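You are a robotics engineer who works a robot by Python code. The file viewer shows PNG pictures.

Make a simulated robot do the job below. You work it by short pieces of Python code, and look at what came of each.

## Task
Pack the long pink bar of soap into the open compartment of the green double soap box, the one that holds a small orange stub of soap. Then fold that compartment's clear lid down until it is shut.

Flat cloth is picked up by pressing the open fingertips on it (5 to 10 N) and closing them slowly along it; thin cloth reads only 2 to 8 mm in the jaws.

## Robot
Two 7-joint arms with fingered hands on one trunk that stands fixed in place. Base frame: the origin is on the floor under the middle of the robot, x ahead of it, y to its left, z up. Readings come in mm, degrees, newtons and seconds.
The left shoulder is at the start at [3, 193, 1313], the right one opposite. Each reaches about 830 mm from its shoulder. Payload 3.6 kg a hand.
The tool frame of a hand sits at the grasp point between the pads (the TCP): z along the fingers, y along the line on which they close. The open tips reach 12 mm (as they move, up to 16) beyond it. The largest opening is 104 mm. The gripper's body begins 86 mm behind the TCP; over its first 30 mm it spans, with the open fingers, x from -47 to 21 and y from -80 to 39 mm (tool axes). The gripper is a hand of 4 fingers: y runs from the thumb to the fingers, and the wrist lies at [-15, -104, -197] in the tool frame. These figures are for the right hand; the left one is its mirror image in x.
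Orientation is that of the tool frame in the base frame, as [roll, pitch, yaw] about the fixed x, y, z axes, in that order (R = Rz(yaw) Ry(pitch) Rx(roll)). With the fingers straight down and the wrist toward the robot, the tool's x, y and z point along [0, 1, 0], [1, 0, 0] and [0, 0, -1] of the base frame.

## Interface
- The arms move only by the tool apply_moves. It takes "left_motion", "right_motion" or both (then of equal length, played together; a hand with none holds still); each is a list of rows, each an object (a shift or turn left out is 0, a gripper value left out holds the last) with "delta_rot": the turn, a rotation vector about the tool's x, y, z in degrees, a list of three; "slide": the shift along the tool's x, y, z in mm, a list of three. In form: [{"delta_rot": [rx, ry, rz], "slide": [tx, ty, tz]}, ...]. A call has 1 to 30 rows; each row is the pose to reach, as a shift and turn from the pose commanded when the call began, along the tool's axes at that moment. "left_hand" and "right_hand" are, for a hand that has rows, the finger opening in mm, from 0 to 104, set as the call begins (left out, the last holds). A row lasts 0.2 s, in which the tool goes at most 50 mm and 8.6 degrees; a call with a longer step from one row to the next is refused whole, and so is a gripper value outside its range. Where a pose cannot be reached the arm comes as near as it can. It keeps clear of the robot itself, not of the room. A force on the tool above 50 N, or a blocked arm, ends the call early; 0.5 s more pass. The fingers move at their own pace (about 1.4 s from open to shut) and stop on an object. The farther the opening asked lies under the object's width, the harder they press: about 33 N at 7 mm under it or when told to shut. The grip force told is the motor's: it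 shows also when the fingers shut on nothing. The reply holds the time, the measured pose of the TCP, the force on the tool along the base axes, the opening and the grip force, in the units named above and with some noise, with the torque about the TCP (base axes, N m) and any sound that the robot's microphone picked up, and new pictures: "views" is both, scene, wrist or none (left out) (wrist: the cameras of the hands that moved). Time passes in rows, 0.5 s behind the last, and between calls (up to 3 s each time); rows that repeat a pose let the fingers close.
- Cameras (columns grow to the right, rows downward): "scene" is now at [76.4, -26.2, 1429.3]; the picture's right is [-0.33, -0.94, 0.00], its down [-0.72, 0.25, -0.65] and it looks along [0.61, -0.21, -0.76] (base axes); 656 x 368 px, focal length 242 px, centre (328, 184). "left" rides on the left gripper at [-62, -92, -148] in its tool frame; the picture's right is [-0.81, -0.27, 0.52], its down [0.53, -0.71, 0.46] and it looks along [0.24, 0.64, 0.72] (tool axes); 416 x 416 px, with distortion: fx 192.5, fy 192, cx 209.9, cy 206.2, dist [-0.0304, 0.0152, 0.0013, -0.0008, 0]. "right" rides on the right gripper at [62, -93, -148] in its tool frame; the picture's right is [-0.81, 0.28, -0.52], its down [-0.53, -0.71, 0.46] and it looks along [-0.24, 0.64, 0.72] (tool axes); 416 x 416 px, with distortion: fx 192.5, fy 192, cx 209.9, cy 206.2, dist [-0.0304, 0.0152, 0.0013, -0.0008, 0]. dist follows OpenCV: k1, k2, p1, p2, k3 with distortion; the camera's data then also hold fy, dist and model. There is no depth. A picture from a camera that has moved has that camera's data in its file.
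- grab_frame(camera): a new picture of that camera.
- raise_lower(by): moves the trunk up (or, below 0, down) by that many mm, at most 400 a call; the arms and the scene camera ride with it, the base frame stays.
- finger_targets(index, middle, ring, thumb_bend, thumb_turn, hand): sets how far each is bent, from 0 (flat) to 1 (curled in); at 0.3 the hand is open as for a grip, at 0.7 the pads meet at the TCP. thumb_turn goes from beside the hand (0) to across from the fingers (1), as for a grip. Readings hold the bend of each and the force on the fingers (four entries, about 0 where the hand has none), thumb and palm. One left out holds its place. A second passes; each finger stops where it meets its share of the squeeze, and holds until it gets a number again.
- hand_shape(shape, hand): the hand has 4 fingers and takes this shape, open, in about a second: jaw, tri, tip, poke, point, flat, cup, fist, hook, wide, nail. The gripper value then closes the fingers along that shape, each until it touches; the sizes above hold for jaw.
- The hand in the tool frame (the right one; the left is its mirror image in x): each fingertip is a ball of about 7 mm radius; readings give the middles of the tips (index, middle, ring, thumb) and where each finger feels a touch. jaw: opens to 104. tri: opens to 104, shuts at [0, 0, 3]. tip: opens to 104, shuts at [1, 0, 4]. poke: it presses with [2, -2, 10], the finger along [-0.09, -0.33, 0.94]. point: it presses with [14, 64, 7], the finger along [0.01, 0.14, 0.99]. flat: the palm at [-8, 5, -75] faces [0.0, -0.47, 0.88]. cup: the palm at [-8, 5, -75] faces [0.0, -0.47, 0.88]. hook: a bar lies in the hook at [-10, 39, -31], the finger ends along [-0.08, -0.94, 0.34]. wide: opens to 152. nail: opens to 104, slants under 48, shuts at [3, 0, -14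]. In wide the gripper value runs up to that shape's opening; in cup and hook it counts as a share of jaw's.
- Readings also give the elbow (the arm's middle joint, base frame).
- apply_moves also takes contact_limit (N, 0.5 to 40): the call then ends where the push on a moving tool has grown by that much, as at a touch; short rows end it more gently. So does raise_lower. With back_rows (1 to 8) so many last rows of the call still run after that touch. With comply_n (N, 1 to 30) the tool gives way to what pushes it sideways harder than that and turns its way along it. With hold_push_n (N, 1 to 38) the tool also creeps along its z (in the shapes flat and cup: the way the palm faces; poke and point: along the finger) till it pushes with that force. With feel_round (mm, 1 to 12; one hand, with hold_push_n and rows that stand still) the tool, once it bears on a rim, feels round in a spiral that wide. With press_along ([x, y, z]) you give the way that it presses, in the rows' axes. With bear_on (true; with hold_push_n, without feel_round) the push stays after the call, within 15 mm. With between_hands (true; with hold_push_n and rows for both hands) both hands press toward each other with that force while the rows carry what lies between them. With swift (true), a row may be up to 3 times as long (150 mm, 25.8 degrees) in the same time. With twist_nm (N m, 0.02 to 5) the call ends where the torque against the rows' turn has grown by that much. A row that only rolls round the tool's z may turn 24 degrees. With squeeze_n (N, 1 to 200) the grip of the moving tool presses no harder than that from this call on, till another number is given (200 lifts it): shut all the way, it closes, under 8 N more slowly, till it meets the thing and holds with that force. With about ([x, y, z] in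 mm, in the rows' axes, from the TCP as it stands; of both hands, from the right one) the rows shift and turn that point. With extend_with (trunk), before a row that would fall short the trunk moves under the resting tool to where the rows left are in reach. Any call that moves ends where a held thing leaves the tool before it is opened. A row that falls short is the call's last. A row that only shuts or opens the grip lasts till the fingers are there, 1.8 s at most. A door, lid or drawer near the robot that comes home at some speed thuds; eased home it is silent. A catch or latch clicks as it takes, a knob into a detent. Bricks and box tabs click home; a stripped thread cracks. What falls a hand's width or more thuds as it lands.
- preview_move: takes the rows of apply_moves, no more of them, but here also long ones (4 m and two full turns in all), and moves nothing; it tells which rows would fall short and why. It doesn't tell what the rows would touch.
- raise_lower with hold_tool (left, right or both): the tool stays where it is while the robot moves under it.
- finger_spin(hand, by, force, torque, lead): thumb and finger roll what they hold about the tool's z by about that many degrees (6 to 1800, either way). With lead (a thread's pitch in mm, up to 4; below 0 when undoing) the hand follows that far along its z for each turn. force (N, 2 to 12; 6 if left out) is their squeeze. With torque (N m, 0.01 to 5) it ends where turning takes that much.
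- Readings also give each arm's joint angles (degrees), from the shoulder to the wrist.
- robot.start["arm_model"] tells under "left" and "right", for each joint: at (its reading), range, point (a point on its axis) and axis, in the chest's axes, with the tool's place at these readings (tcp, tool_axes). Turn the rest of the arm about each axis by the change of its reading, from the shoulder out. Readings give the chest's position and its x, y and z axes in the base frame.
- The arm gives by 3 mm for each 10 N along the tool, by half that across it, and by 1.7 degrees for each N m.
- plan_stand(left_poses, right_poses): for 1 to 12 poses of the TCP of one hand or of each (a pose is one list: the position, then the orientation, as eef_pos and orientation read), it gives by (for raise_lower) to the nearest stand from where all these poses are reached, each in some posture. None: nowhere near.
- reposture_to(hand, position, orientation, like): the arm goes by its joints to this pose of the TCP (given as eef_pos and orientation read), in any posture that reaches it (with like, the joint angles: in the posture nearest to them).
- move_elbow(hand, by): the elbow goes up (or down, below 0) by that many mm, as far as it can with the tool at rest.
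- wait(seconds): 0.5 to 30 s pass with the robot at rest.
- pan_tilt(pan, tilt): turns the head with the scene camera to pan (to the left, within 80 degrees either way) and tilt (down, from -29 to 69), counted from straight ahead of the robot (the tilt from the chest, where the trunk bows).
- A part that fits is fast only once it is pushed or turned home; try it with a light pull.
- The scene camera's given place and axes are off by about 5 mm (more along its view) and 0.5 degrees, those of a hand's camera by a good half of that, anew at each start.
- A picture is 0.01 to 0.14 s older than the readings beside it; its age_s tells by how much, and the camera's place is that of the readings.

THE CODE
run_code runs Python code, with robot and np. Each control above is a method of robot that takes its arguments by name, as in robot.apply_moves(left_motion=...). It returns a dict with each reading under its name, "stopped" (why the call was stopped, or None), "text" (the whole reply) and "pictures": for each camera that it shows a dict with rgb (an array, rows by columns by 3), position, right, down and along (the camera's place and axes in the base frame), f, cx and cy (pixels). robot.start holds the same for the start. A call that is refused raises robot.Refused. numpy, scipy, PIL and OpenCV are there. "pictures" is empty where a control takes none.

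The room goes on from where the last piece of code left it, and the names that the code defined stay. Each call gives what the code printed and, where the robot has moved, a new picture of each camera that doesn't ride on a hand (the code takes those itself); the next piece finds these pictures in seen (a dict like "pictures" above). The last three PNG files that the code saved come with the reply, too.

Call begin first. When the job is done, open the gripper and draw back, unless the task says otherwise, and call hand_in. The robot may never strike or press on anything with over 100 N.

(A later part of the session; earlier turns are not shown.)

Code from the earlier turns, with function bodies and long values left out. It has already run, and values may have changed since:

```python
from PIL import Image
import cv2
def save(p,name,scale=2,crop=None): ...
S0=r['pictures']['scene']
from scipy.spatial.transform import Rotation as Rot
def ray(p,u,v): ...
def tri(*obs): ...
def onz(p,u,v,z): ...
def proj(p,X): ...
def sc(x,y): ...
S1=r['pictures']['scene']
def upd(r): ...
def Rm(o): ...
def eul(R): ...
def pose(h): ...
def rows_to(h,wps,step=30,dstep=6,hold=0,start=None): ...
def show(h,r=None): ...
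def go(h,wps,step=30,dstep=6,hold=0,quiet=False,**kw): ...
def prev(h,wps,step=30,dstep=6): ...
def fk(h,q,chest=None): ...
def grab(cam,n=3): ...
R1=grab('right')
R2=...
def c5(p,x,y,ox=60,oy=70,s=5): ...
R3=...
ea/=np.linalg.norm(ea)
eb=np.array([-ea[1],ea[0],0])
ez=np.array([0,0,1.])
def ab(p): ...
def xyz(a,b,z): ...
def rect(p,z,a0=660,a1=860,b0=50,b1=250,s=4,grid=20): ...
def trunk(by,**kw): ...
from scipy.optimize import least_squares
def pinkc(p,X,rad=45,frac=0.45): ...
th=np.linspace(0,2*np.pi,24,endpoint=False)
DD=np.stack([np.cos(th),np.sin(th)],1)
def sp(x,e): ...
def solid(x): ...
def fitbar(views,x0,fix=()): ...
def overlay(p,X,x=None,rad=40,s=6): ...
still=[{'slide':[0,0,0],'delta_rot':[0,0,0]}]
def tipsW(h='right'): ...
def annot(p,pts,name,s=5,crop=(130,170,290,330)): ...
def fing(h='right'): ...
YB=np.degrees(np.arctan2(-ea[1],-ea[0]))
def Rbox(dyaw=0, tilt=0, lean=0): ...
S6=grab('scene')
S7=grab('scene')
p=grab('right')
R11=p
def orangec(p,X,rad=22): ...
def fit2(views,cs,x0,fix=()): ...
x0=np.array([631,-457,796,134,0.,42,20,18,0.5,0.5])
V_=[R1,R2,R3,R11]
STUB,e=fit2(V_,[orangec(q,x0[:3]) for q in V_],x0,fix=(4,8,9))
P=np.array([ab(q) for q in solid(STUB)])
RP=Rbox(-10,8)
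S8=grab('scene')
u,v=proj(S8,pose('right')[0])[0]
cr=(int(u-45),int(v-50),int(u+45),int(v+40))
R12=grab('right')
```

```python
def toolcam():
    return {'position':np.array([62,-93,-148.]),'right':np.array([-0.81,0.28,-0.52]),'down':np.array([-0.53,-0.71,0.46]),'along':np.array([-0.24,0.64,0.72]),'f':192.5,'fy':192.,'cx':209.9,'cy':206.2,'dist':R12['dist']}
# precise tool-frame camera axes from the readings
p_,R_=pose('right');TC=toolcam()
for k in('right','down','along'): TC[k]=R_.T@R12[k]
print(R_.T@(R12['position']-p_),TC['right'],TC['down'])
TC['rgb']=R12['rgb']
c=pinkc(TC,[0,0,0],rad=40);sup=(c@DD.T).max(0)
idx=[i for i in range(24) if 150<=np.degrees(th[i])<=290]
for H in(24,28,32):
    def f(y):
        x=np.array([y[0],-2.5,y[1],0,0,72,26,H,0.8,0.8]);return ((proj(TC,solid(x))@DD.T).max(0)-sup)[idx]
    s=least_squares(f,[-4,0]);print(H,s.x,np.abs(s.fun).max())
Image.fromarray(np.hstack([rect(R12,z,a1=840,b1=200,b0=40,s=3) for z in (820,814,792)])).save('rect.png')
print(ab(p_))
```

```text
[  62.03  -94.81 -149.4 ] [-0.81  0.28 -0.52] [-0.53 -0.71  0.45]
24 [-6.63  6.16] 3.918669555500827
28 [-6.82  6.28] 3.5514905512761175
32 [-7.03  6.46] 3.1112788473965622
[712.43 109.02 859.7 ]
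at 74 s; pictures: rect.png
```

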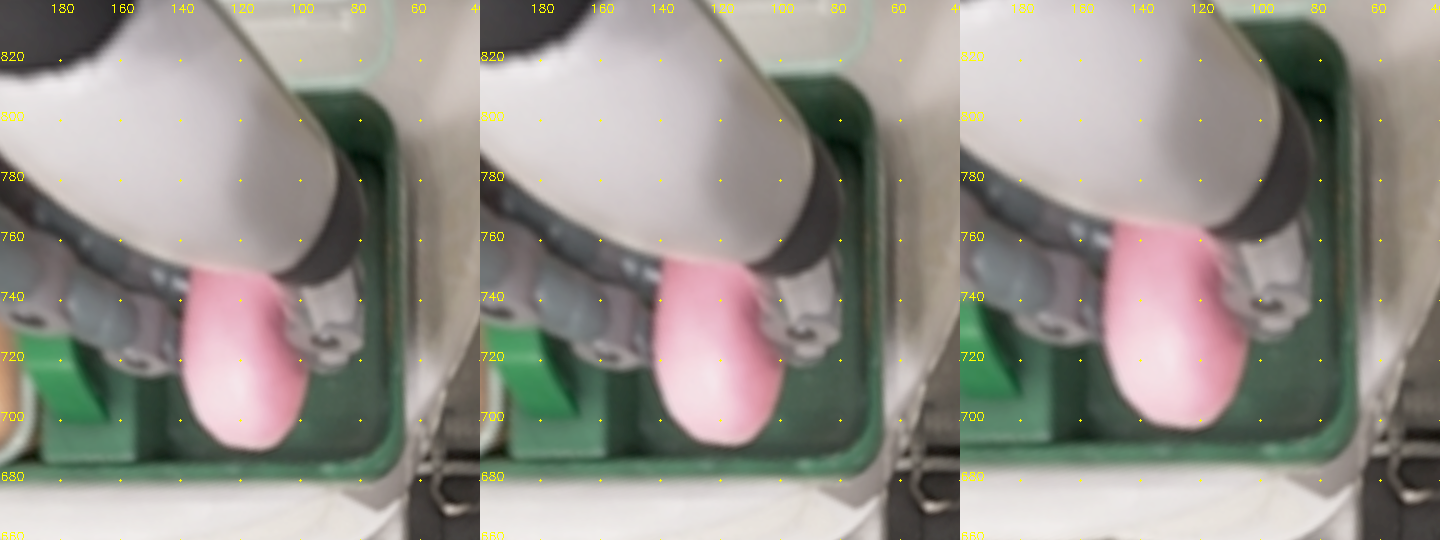

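```python
RP=Rbox(-8,10)
def look(tag=''):
    global SL,RL
    p_,R_=pose('right');print('tcp ab',ab(p_),'tips',np.array([ab(t) for t in tipsW()[[0,1,3]]]).round(1).tolist())
    SL=grab('scene');u,v=proj(SL,xyz(740,110,830))[0]
    save(SL,'s.png',10,(int(u-45),int(v-45),int(u+45),int(v+35)))
    RL=grab('right');save(RL,'r.png',5,(120,150,300,330))
go('right',[(xyz(722,103,845),RP),(xyz(722,103,828),RP)],step=4,hold=3,contact_limit=2.5)
look()
```

```text
right pos [ 578.8 -444.5  826.8] ori [-169.8    0.1  126.6] F [-0.4, 0.0, -0.2] open 16.8 grip 6.6
   joints [89.3, 52.1, -19.0, 65.9, 69.3, -94.0, -40.8] elbow [270.2, -433.2, 941.4] ab [ 498.5  -110.33  941.4 ] stopped None
tcp ab [722.61 102.12 826.8 ] tips [[715.6, 115.6, 819.2], [733.1, 114.5, 820.2], [720.0, 82.6, 826.8]]
at 77 s; pictures: scene, s.png, r.png
```

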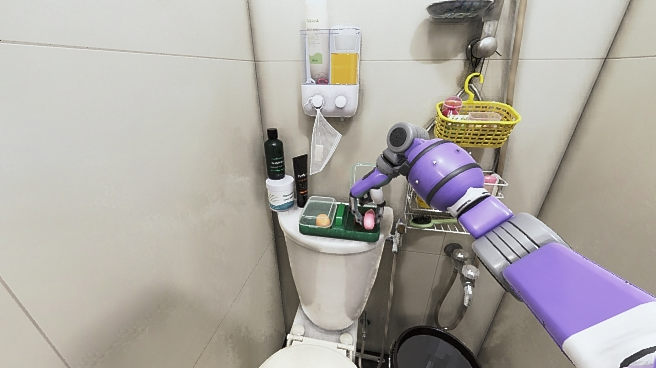

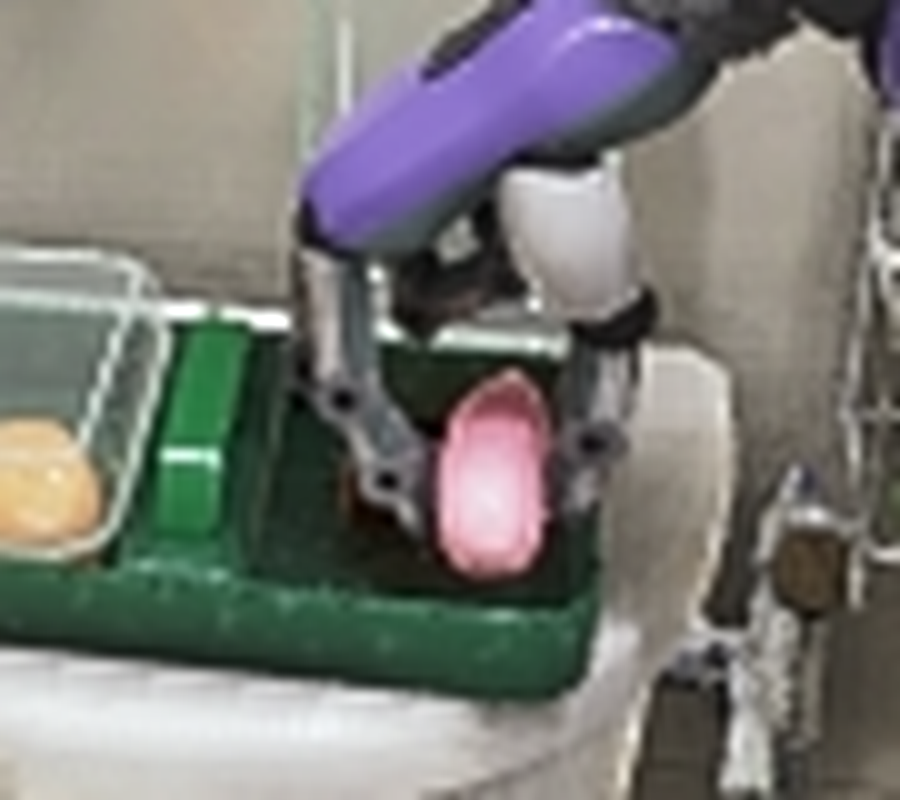

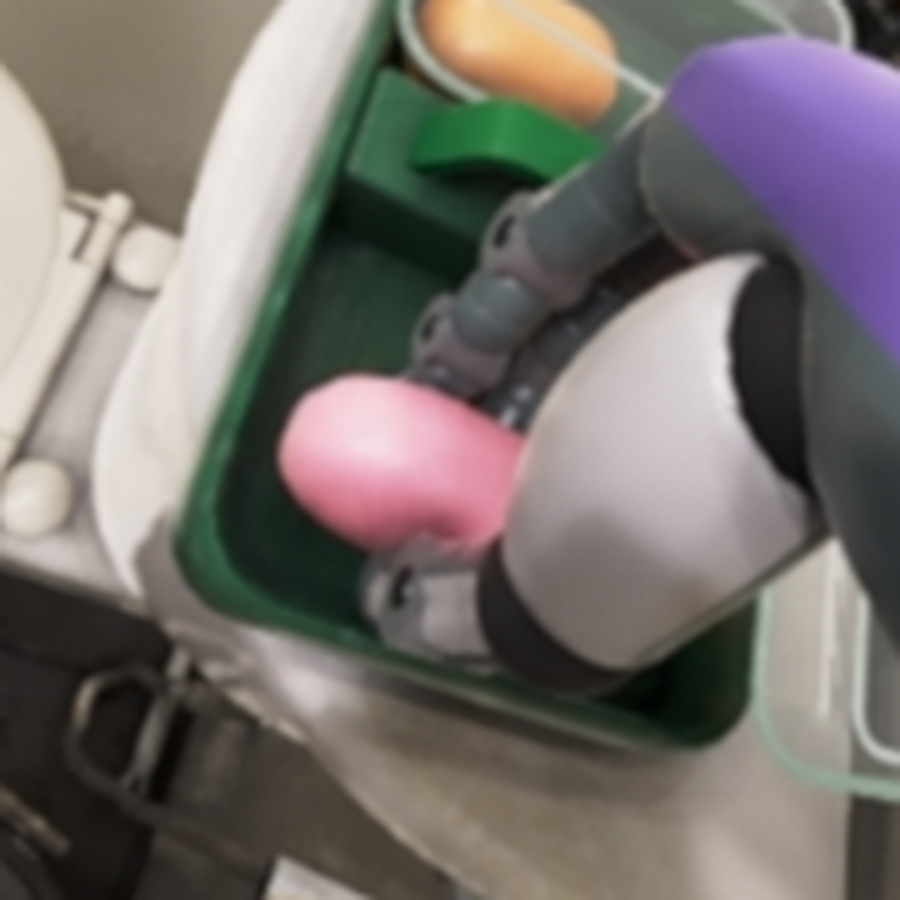

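```python
RP=Rbox(-8,12)
go('right',[(xyz(720,105,826),RP)],step=2,hold=2,contact_limit=2.5)
go('right',[(xyz(720,105,814),RP)],step=1.5,hold=2,contact_limit=2)
look();fing()
```

```text
right pos [ 579.3 -440.4  827.5] ori [-168.3   -0.3  126.6] F [-0.6, 1.3, 0.6] open 16.9 grip 5.7
   joints [90.4, 51.5, -20.1, 65.5, 68.3, -95.1, -40.0] elbow [272.3, -426.5, 944.8] ab [ 495.18 -104.14  944.8 ] stopped None
right pos [ 579.6 -441.1  814.5] ori [-167.8   -0.2  126.6] F [0.4, -0.4, 0.2] open 16.6 grip 5.9
   joints [88.9, 51.3, -20.2, 65.4, 68.0, -93.8, -40.5] elbow [268.6, -431.6, 937.3] ab [ 496.23 -110.35  937.3 ] stopped None
tcp ab [720.74 105.08 814.5 ] tips [[713.8, 117.4, 807.7], [731.2, 117.3, 807.4], [718.2, 85.5, 815.2]]
{'right_opening': 16.6, 'right_gripper_force': 5.9, 'right_bend': [0.64, 0.64, 1.0, 0.61, 1.0], 'right_finger forces': [3.6, 2.7, 0.0, 0.0, 6.4, 0.0], 'right_fingertips': [[8.5, 12.5, 4.3], [-8.7, 14.7, 4.1], [-25.3, -3.6, -65.1], [-0.1, -19.4, 3.5]], 'right_touch': [[8.8, 9.2, 3.7], [-9.1, 10.7, 3.3], None, [-0.5, -14.9, 3.2]]}
at 81 s; pictures: scene, s.png, r.png
```

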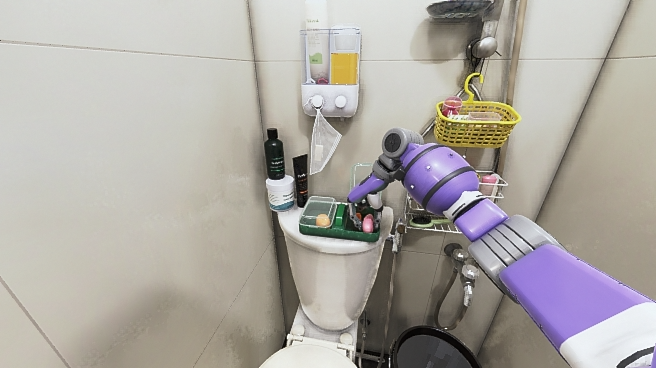

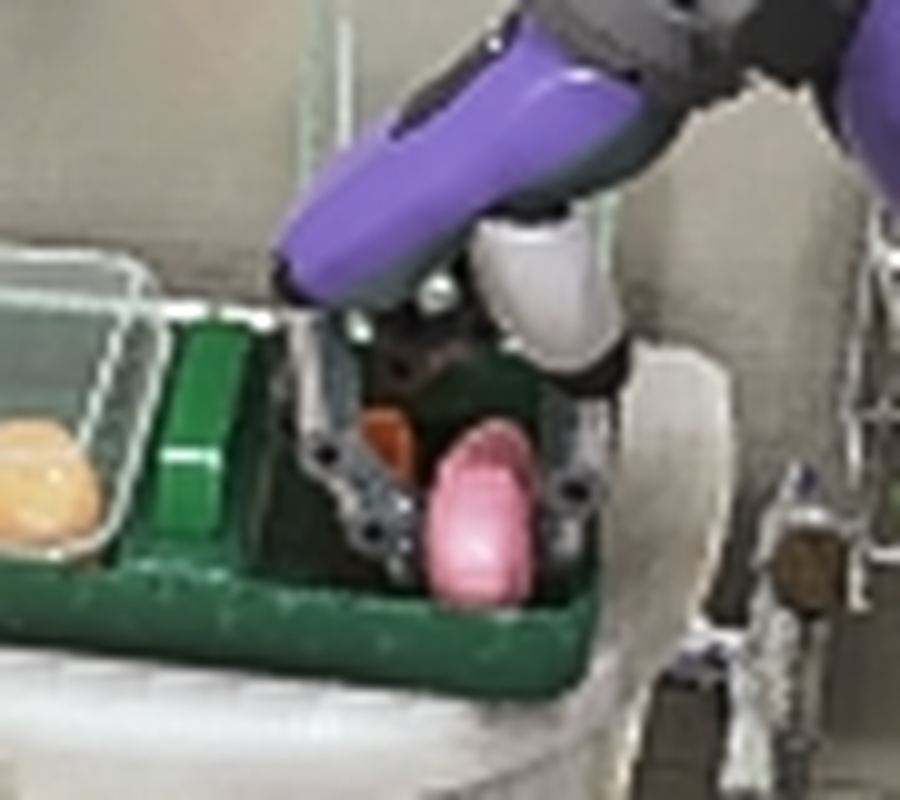

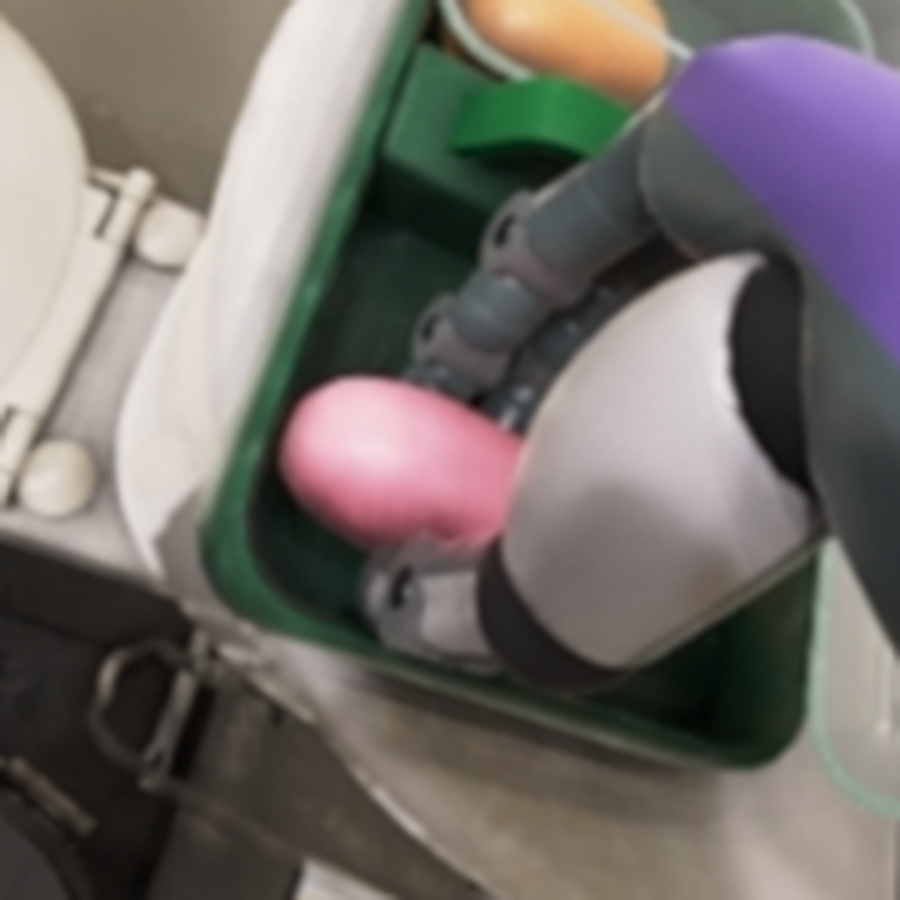

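```python
go('right',[(xyz(720.5,105.5,800),RP)],step=1,hold=2,contact_limit=1.5)
look();fing()
```

```text
right pos [ 577.8 -441.6  803.8] ori [-168.     0.4  126.6] F [0.0, -0.2, 1.0] open 16.8 grip 5.7
   joints [87.2, 51.3, -19.9, 66.1, 67.9, -92.3, -40.6] elbow [269.3, -430.7, 934.1] ab [ 496.08 -109.22  934.1 ] stopped stopped in row 13 (right hand): the force on the tool changed by as much as was asked; the commanded pose now lies on the row's line, as far along as the tool got
tcp ab [719.84 103.44 803.8 ] tips [[713.0, 115.8, 796.9], [730.3, 115.6, 796.8], [717.3, 82.9, 804.4]]
{'right_opening': 16.8, 'right_gripper_force': 5.7, 'right_bend': [0.65, 0.64, 1.0, 0.62, 1.0], 'right_finger forces': [4.0, 2.9, 0.1, 0.1, 7.5, 0.0], 'right_fingertips': [[8.5, 12.5, 4.3], [-8.7, 14.7, 4.1], [-25.3, -3.6, -65.1], [-0.3, -20.4, 3.7]], 'right_touch': [[7.7, 8.0, 4.2], [-9.3, 9.4, 4.0], None, [-0.4, -16.0, 3.0]]}
at 84 s; pictures: scene, s.png, r.png
```

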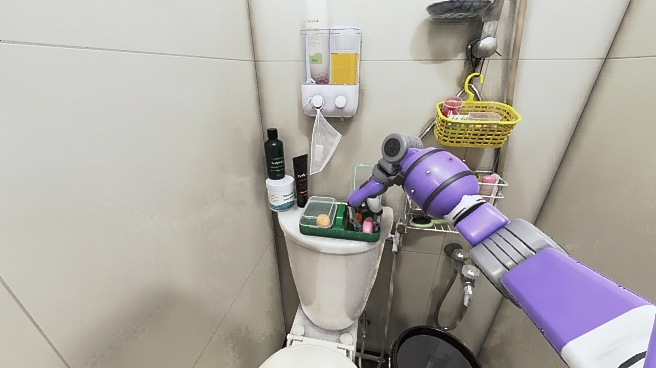

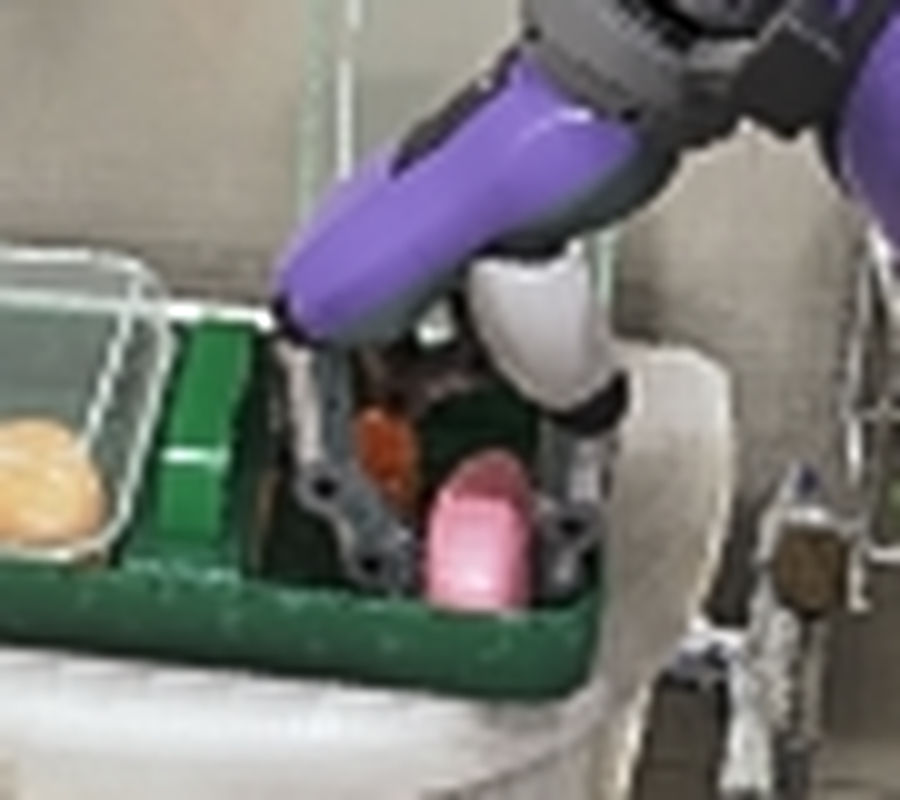

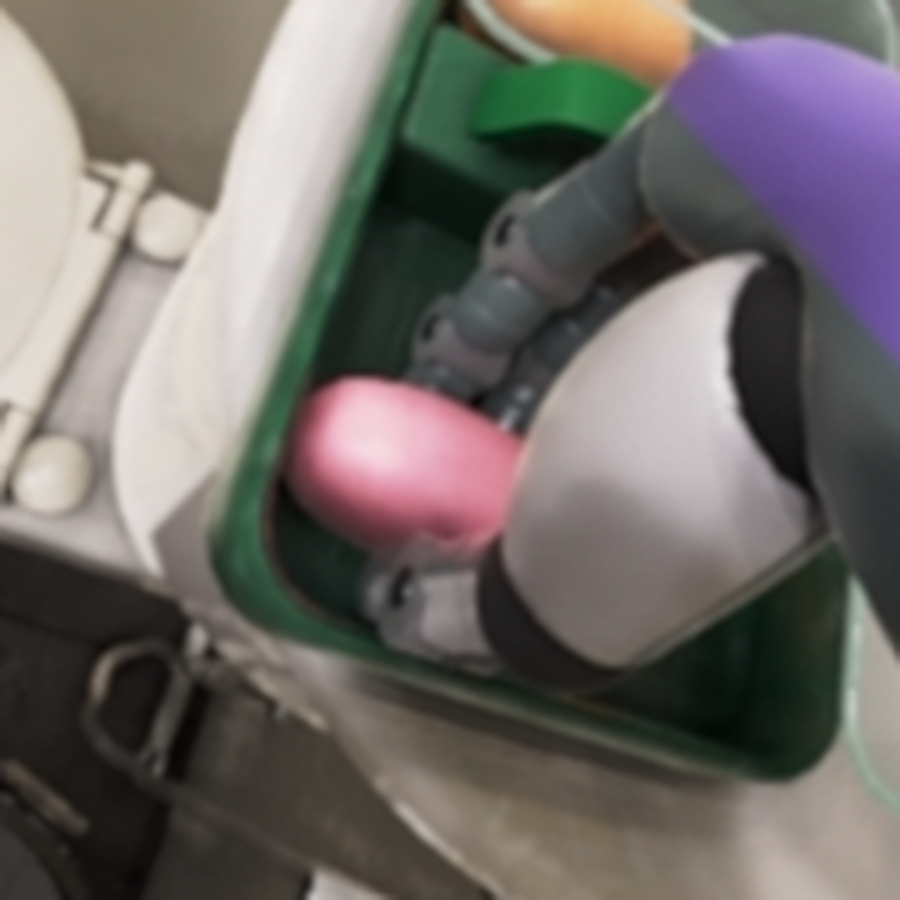

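```python
r=upd(robot.apply_moves(right_motion=still*6,right_hand=30));show('right');fing()
look()
```

```text
right pos [ 578.8 -440.8  804.7] ori [-168.1    0.4  126.6] F [0.4, 0.2, 2.9] open 26.9 grip 0.0
   joints [87.3, 51.4, -19.8, 66.1, 67.9, -92.3, -40.6] elbow [269.3, -430.7, 934.1] ab [ 496.08 -109.22  934.1 ] stopped None
{'right_opening': 26.9, 'right_gripper_force': 0.0, 'right_bend': [0.59, 0.58, 0.95, 0.6, 1.0], 'right_finger forces': [3.0, 0.1, 0.1, 0.0, 0.1, 0.0], 'right_fingertips': [[9.6, 21.4, 4.4], [-8.5, 20.7, 3.9], [-25.6, -8.3, -54.4], [0.3, -22.5, 4.3]], 'right_touch': [[5.3, 23.2, 11.8], None, None, None]}
tcp ab [719.96 104.71 804.7 ] tips [[713.2, 125.9, 795.9], [731.1, 122.8, 796.7], [716.5, 82.1, 805.1]]
at 86 s; pictures: scene, s.png, r.png
```

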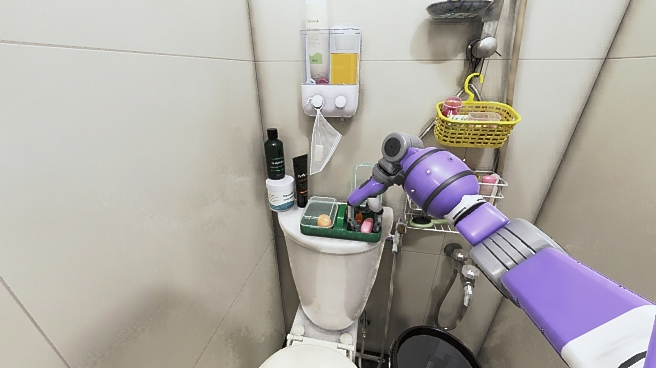

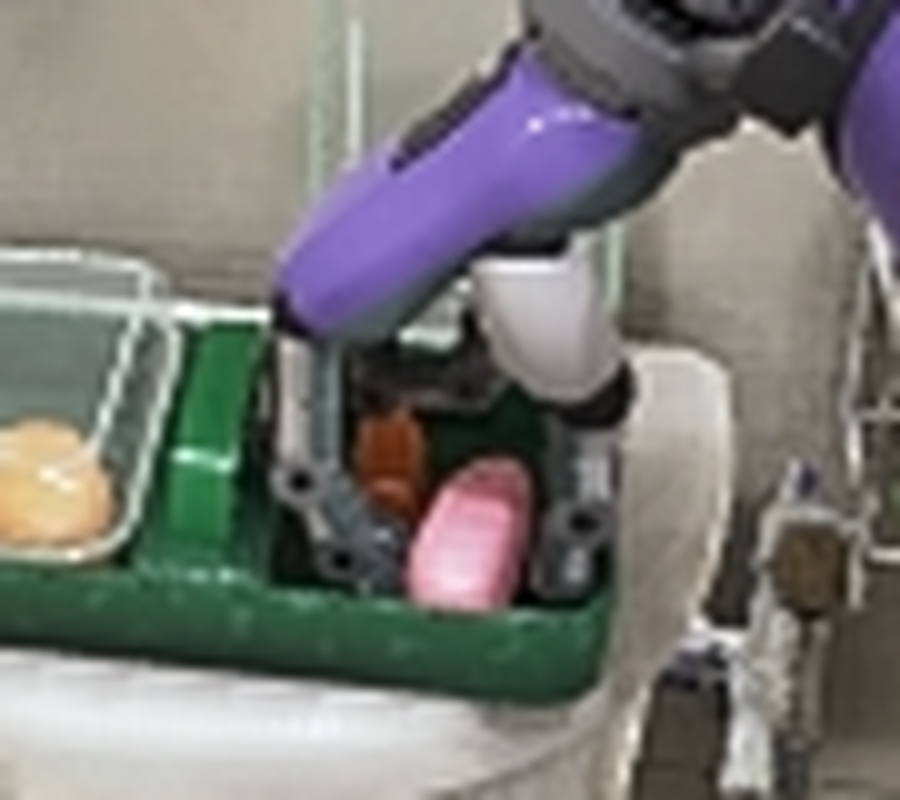

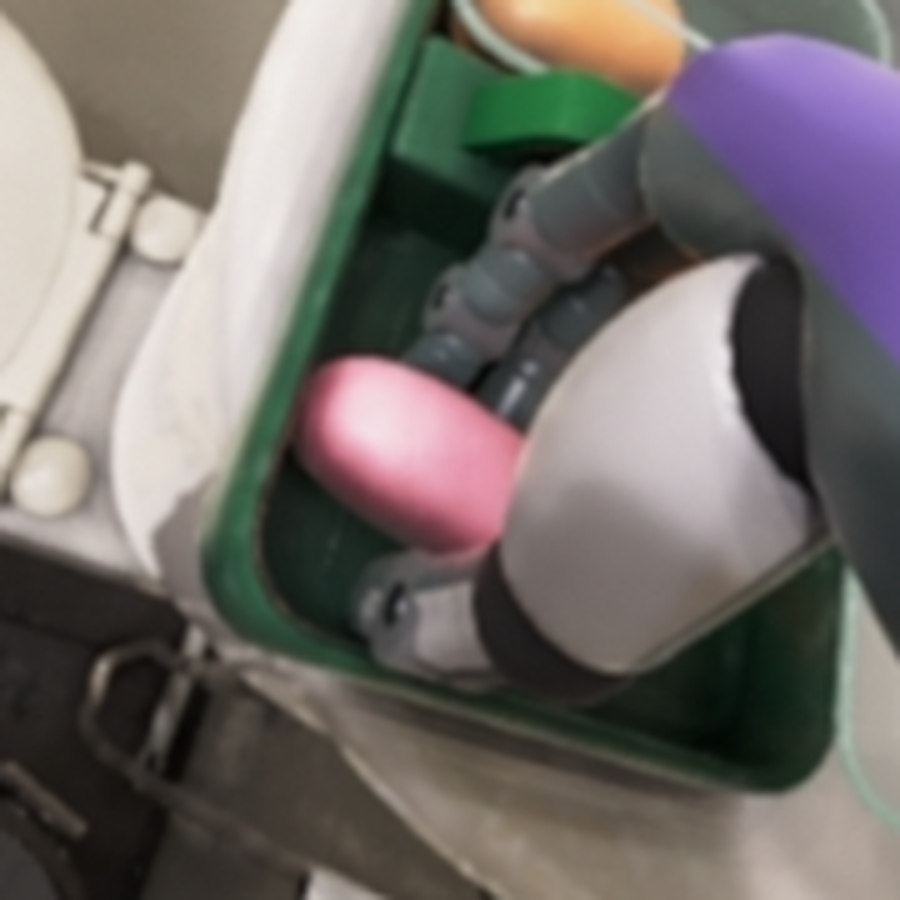

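```python
go('right',[(xyz(720,106,815),RP)],step=2)
go('right',[(xyz(720,106,865),RP)],step=6,hold=2)
look();fing()
```

```text
right pos [ 579.5 -440.6  814.8] ori [-167.8   -0.2  126.3] F [0.0, 0.1, -0.3] open 30.6 grip 0.1
   joints [89.0, 51.1, -20.2, 65.4, 67.7, -93.8, -40.1] elbow [269.6, -429.8, 937.7] ab [ 495.65 -108.38  937.7 ] stopped None
right pos [ 579.5 -439.9  865.5] ori [-168.     0.3  126.2] F [-0.3, 0.0, -0.1] open 30.6 grip 0.0
   joints [95.5, 51.2, -20.6, 65.7, 67.2, -99.4, -38.4] elbow [283.3, -430.4, 959.0] ab [505.67 -99.01 959.  ] stopped None
tcp ab [719.81 105.84 865.5 ] tips [[713.7, 128.1, 857.4], [731.0, 123.9, 857.4], [716.7, 83.2, 867.4]]
{'right_opening': 30.6, 'right_gripper_force': 0.0, 'right_bend': [0.58, 0.58, 0.95, 0.57, 1.0], 'right_finger forces': [0.0, 0.0, 0.1, 0.0, 0.1, 0.0], 'right_fingertips': [[9.3, 22.4, 3.5], [-8.5, 20.7, 3.9], [-25.6, -8.3, -54.4], [-0.2, -22.7, 2.9]], 'right_touch': [[5.3, 23.2, 11.8], None, None, None]}
at 90 s; pictures: scene, s.png, r.png
```

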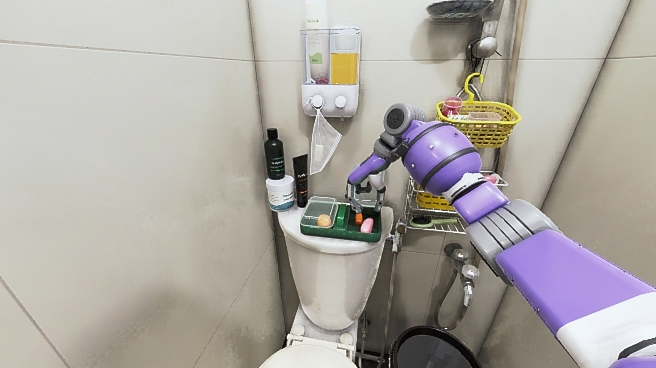

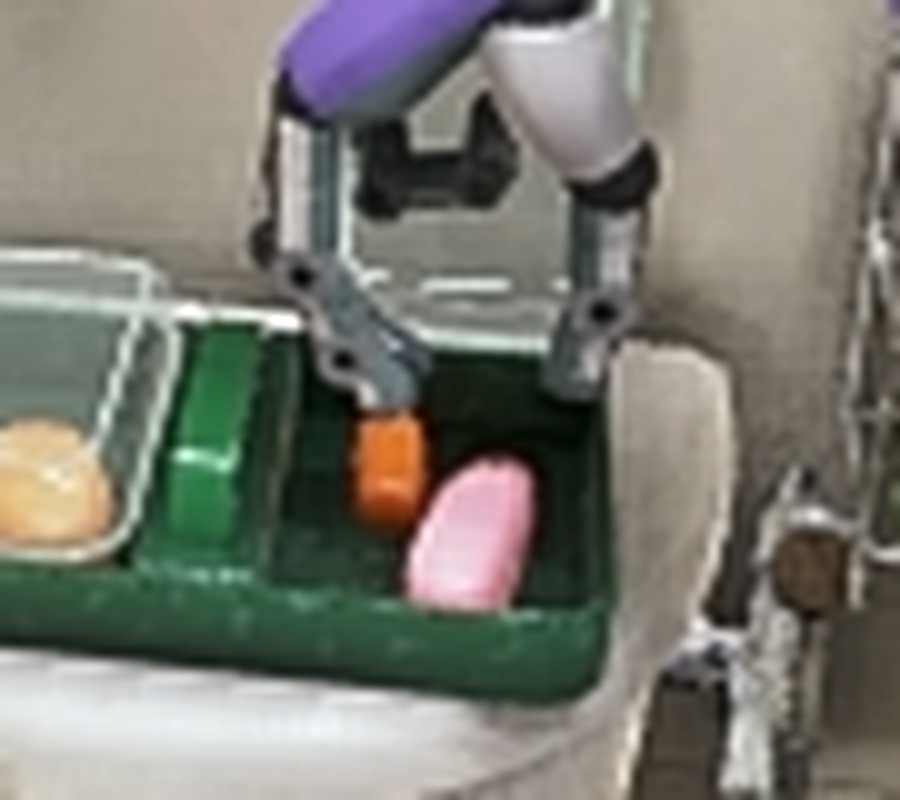

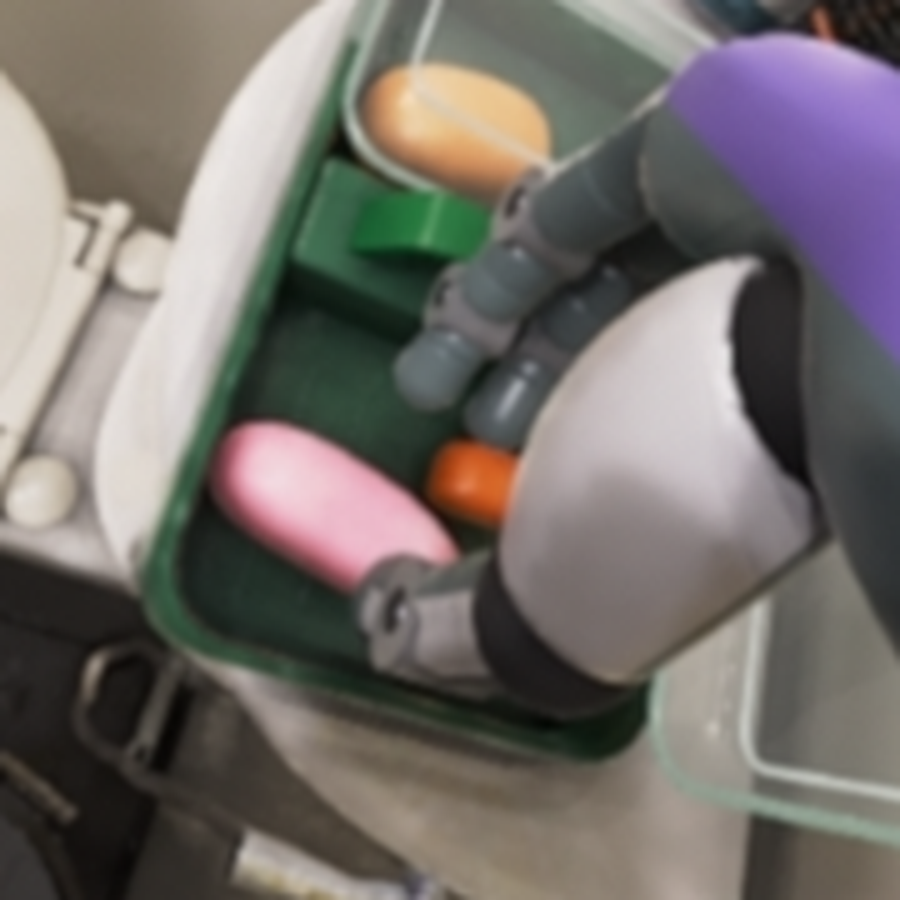

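```python
go('right',[(xyz(690,70,900),Rbox(-20,5))],step=15,hold=2)
R13=grab('right');save(R13,'r1.png',2.5)
go('right',[(xyz(660,40,920),[180,0,85]),(xyz(640,35,920),[180,0,60])],step=15,hold=2)
R14=grab('right');save(R14,'r2.png',2.5)
S9=grab('scene');save(S9,'s.png',8,(290,140,410,260))
```

```text
right pos [ 533.6 -443.1  899.6] ori [-175.1   -0.3  114.6] F [-0.3, -0.5, 0.1] open 30.6 grip 0.0
   joints [79.5, 61.6, -6.7, 85.8, 74.8, -95.9, -20.2] elbow [218.3, -467.0, 948.3] ab [ 486.3  -171.05  948.3 ] stopped None
right pos [ 472.1 -432.1  920. ] ori [179.9  -0.1  59.6] F [-0.2, -0.3, 0.3] open 30.6 grip 0.1
   joints [55.6, 74.5, 7.7, 119.2, 57.6, -99.3, 49.6] elbow [145.8, -496.1, 966.7] ab [ 456.32 -243.19  966.7 ] stopped None
at 94 s; pictures: scene, r1.png, r2.png, s.png
```

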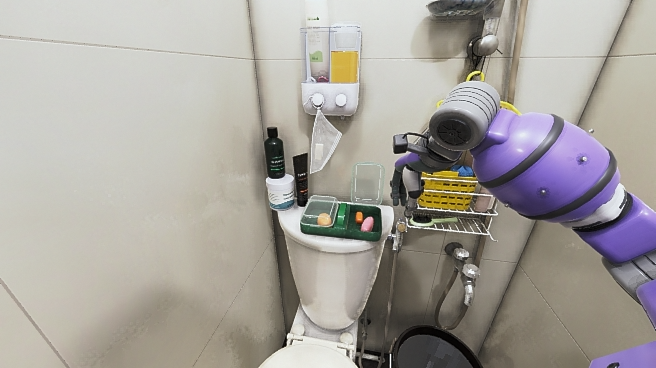

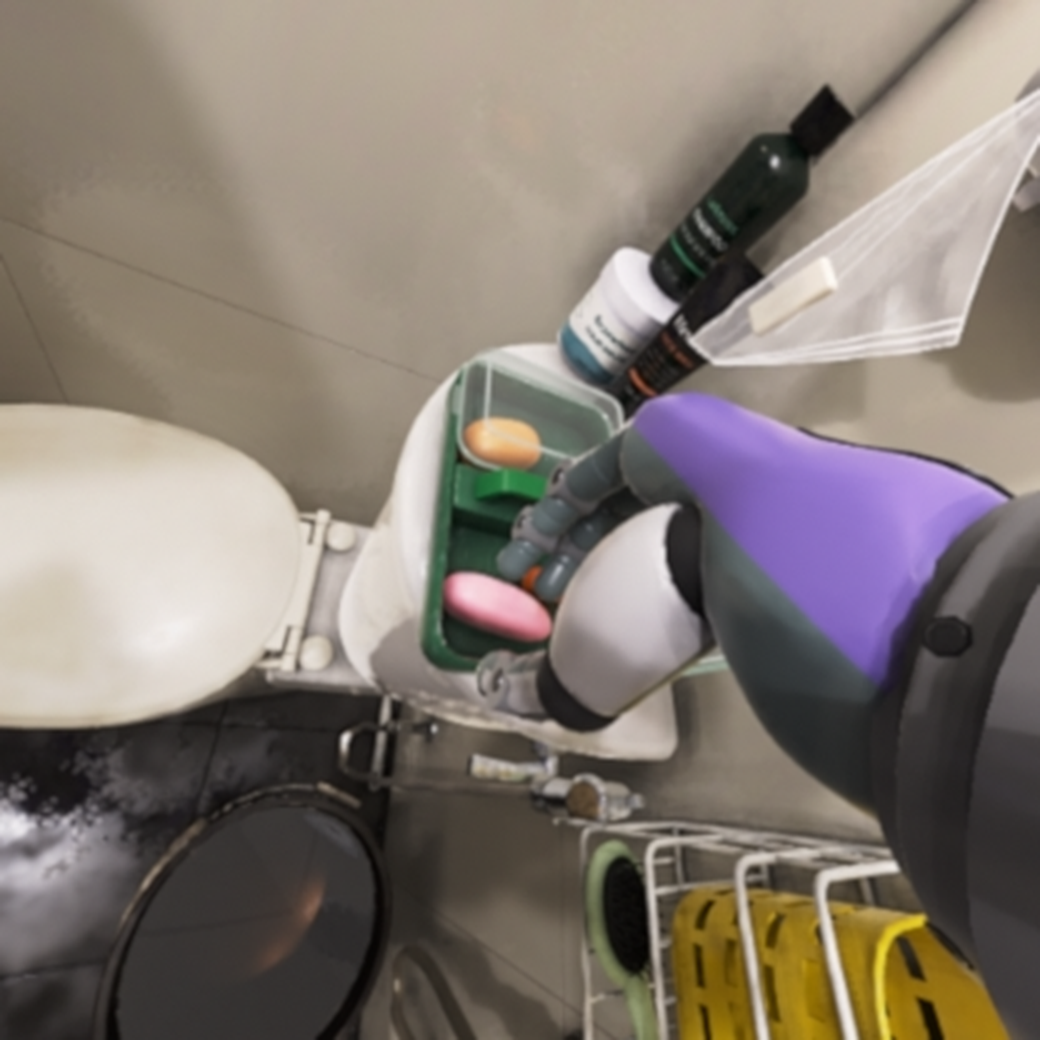

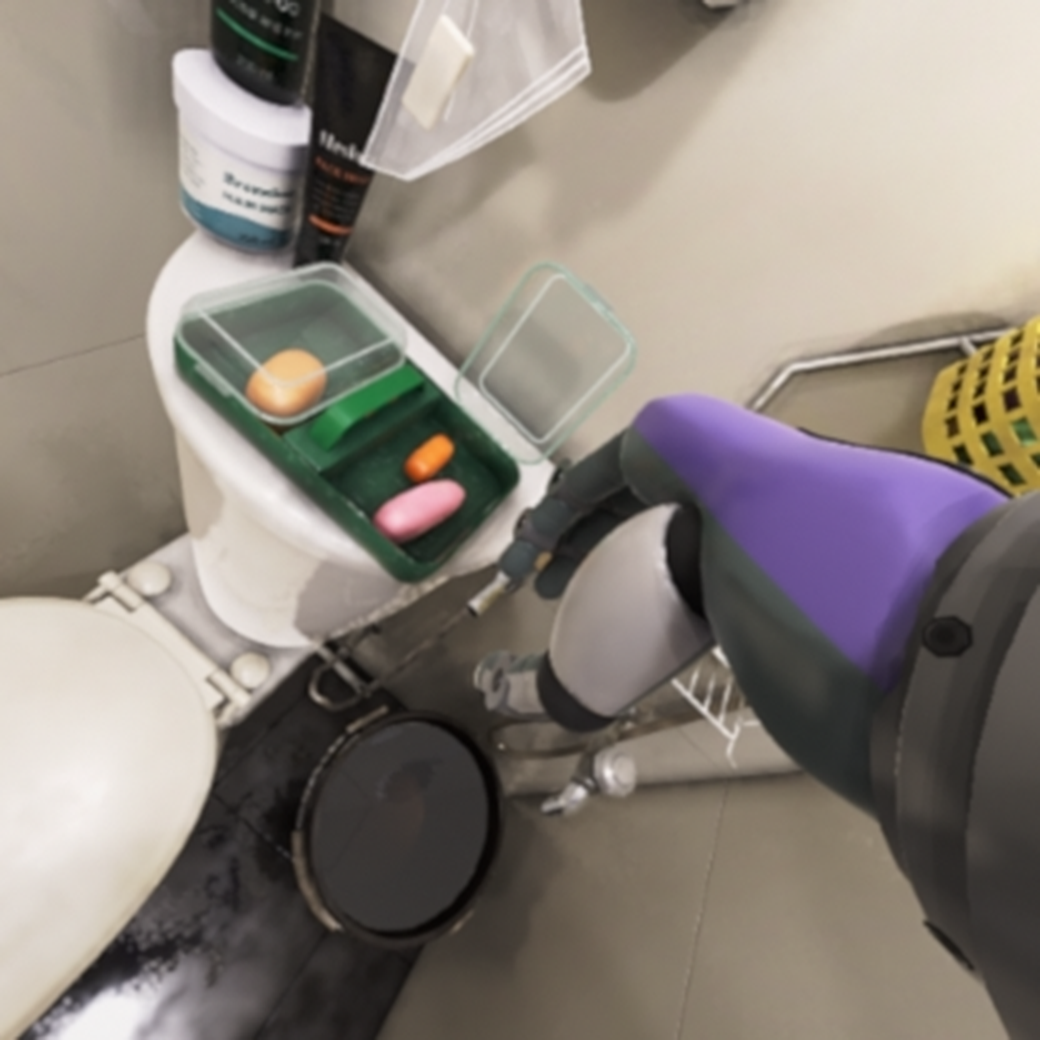

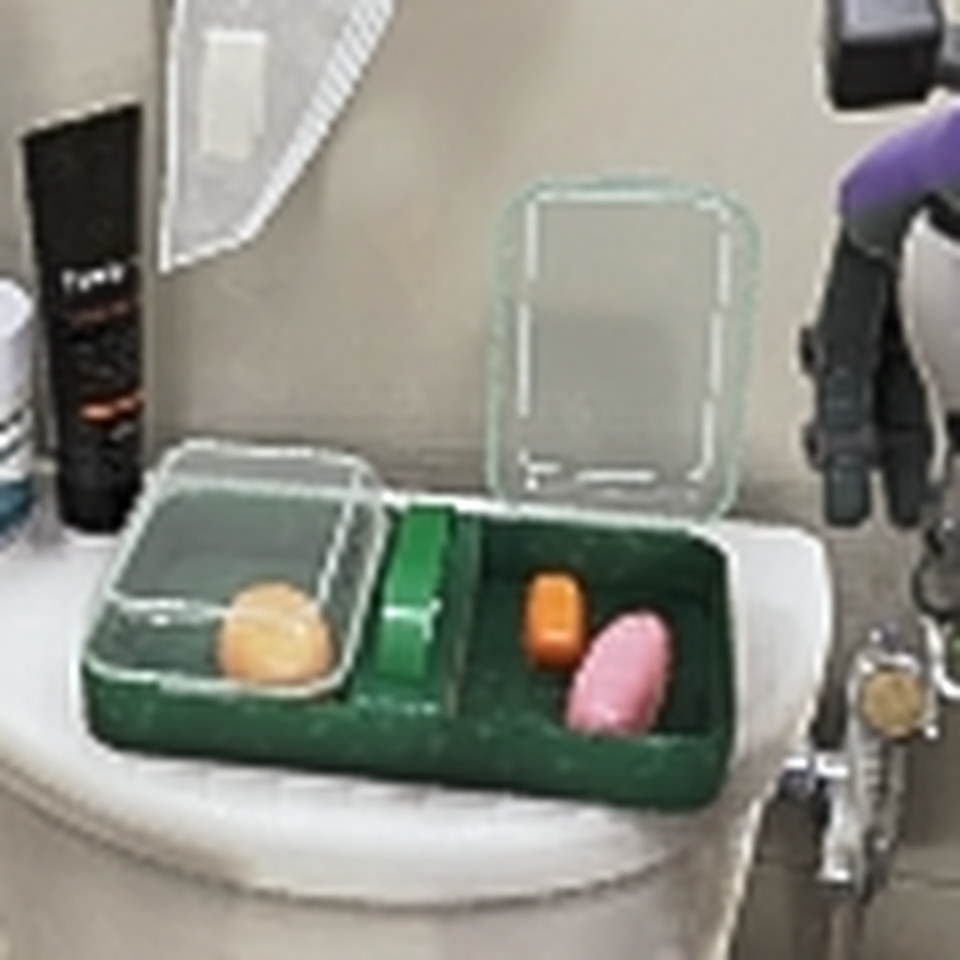

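```python
def rrect(s0,s1,b0,b1,r,n=6,m=12):
    pts=[]
    cs=[(s1-r,b1-r,0),(s0+r,b1-r,90),(s0+r,b0+r,180),(s1-r,b0+r,270)]
    for cs_,cb,a0 in cs:
        for a in np.radians(np.linspace(a0,a0+90,n)): pts.append((cs_+r*np.cos(a),cb+r*np.sin(a)))
    pts=np.array(pts+[pts[0]]);d=np.r_[0,np.cumsum(np.linalg.norm(np.diff(pts,axis=0),axis=1))]
    t=np.linspace(0,d[-1],120)
    return np.stack([np.interp(t,d,pts[:,0]),np.interp(t,d,pts[:,1])],1)
def lidpt(ah,zh,ang,s,t,b):
    c,sn=np.cos(np.radians(ang)),np.sin(np.radians(ang))
    a=ah-s*c+t*sn;z=zh+s*sn+t*c
    return np.asarray(a)[...,None]*ea+np.asarray(b)[...,None]*eb+np.asarray(z)[...,None]*ez
def lidmodel(x,db=0):
    ah,zh,ang,L,b0,b1,h,m=x
    A=rrect(0,L,b0+db,b1+db,16);B=rrect(m,L-m,b0+m+db,b1-m+db,7)
    return lidpt(ah,zh,ang,A[:,0],0*A[:,0],A[:,1]),lidpt(ah,zh,ang,B[:,0],0*B[:,0]+h,B[:,1])
def lidov(p,x,db=0,s=4,rad=60,ctr=None,draw=True):
    u,v=proj(p,xyz(830,115,880) if ctr is None else ctr)[0];x0,y0=int(u-rad),int(v-rad)
    im=np.array(Image.fromarray(p['rgb']).crop((x0,y0,x0+2*rad,y0+2*rad)).resize((2*rad*s,2*rad*s),Image.BICUBIC))
    if draw:
      for C,col in zip(lidmodel(x,db),((255,0,0),(0,0,255))):
        for q in ((proj(p,C)-[x0,y0]+.5)*s).astype(int)[::2]: cv2.circle(im,tuple(q.tolist()),1,col,-1)
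    return im
xl=np.array([811,818,100,126,70,158,24,7.])
Image.fromarray(np.vstack([np.hstack([lidov(p,xl) for p in (R1,R2,R3)]),np.hstack([lidov(R11,xl),lidov(R14,xl,-3),lidov(S9,xl,-3,s=8,rad=30)])])).save('o.png')
```

```text
at 94 s; pictures: o.png
```

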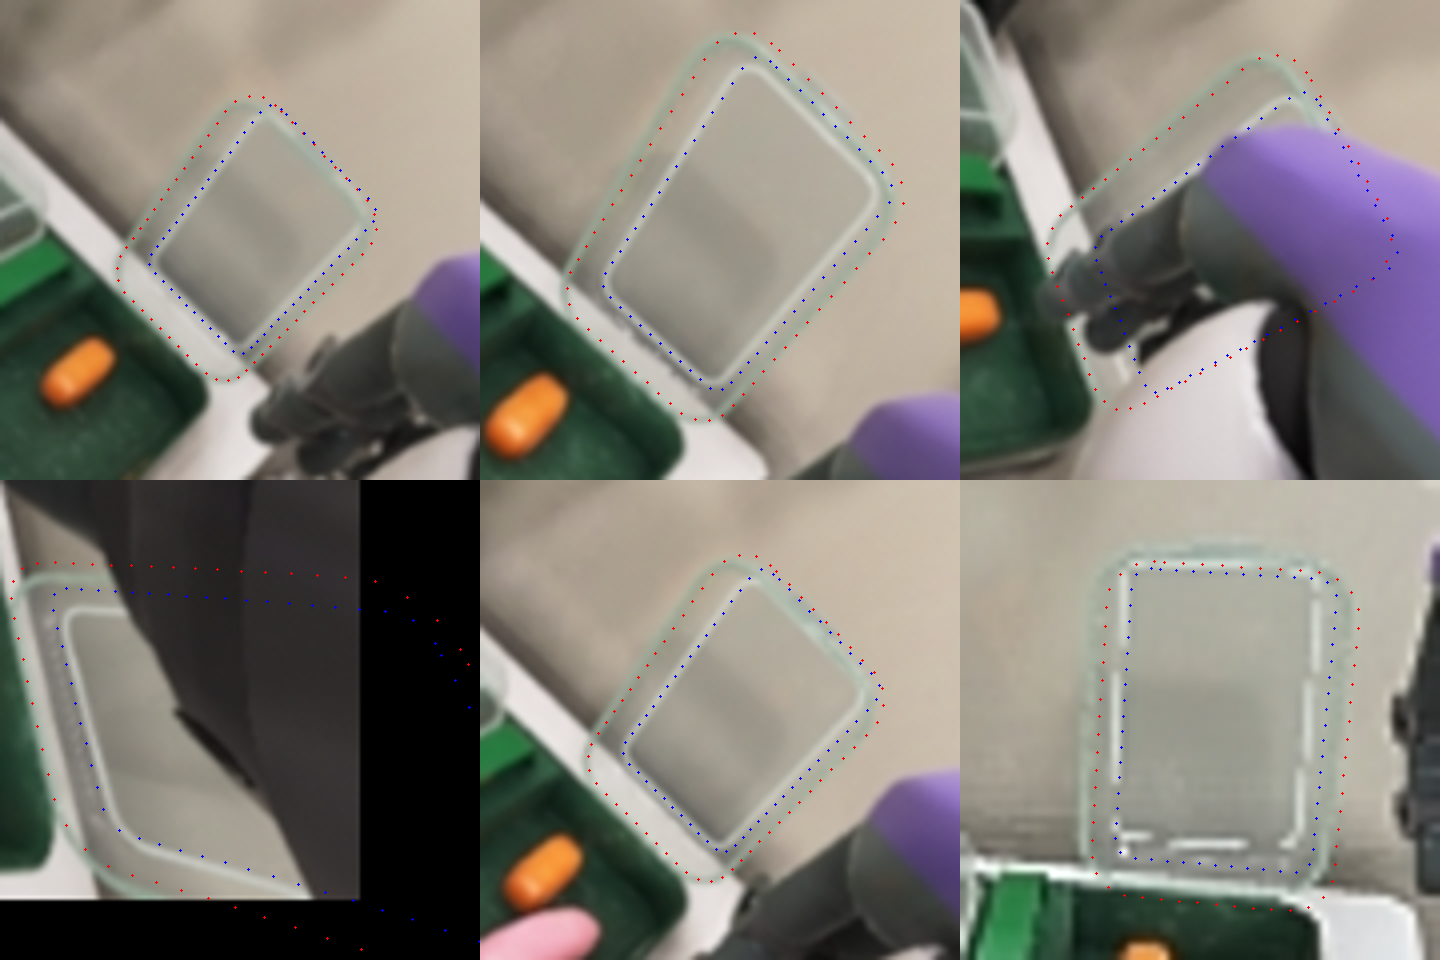

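```python
def T(name,*obs):
    X,e=tri(*obs);print(name,ab(X),e)
T('tile junction left corner',(S6,253,59),(S1,68/2,147/2))
T('rack frame bend',(R14,790/2.5,367/2.5),(R2,823/2.5,292/2.5),(R1,743/2.5,397/2.5),(S6,413,146))
T('bag tip',(R14,408/2.5,179/2.5),(R2,397/2.5,78/2.5),(R1,410/2.5,230/2.5),(R3,580/2.5,252/2.5))
T('bag right',(R14,590/2.5,72/2.5),(R1,565/2.5,145/2.5),(R3,790/2.5,182/2.5),(R13,958/2.5,342/2.5))
T('dispenser corner',(R1,680/2.5,92/2.5),(R3,975/2.5,150/2.5),(S6,355,116))
T('cistern back right',(R2,582/2.5,440/2.5),(R12,692/2.5,865/2.5),(R13,676/2.5,752/2.5))
Y0=YB-90
def Rlid(lam,dyaw=0): return Rm([180,0,Y0+dyaw])@Rot.from_euler('x',-lam,degrees=True).as_matrix()
print(ab(Rlid(30)@[0,0,100]),ab(Rlid(30)@[0,100,0]))
path=[(xyz(720,100,980),Rlid(30)),(xyz(835,110,960),Rlid(30)),(xyz(835,110,908),Rlid(30)),(xyz(760,110,915),Rlid(45)),(xyz(700,110,870),Rlid(70))]
print(robot.preview_move(right_motion=rows_to('right',path,40,8))['text'])
```

```text
tile junction left corner [ 878.92  445.22 1212.47] [3.04 3.04]
rack frame bend [902.91  -9.13 974.56] [ 1.71  3.1   5.49 10.23]
bag tip [817.4  247.87 915.5 ] [1.92 0.76 1.38 2.02]
bag right [ 852.6   193.84 1013.86] [0.86 0.59 0.36 1.55]
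dispenser corner [ 895.44  164.17 1065.65] [0.78 1.57 1.36]
cistern back right [901.14  27.56 762.69] [0.36 1.81 1.45]
[ 50.    0.  -86.6] [86.6  0.  50. ]
every row is in reach
right fingertips at the last pose, as now bent (base frame): [[583.0, -425.0, 889.0], [571.0, -437.0, 889.0], [513.0, -402.0, 882.0], [565.0, -419.0, 847.0]]
at 94 s; pictures: scene
```

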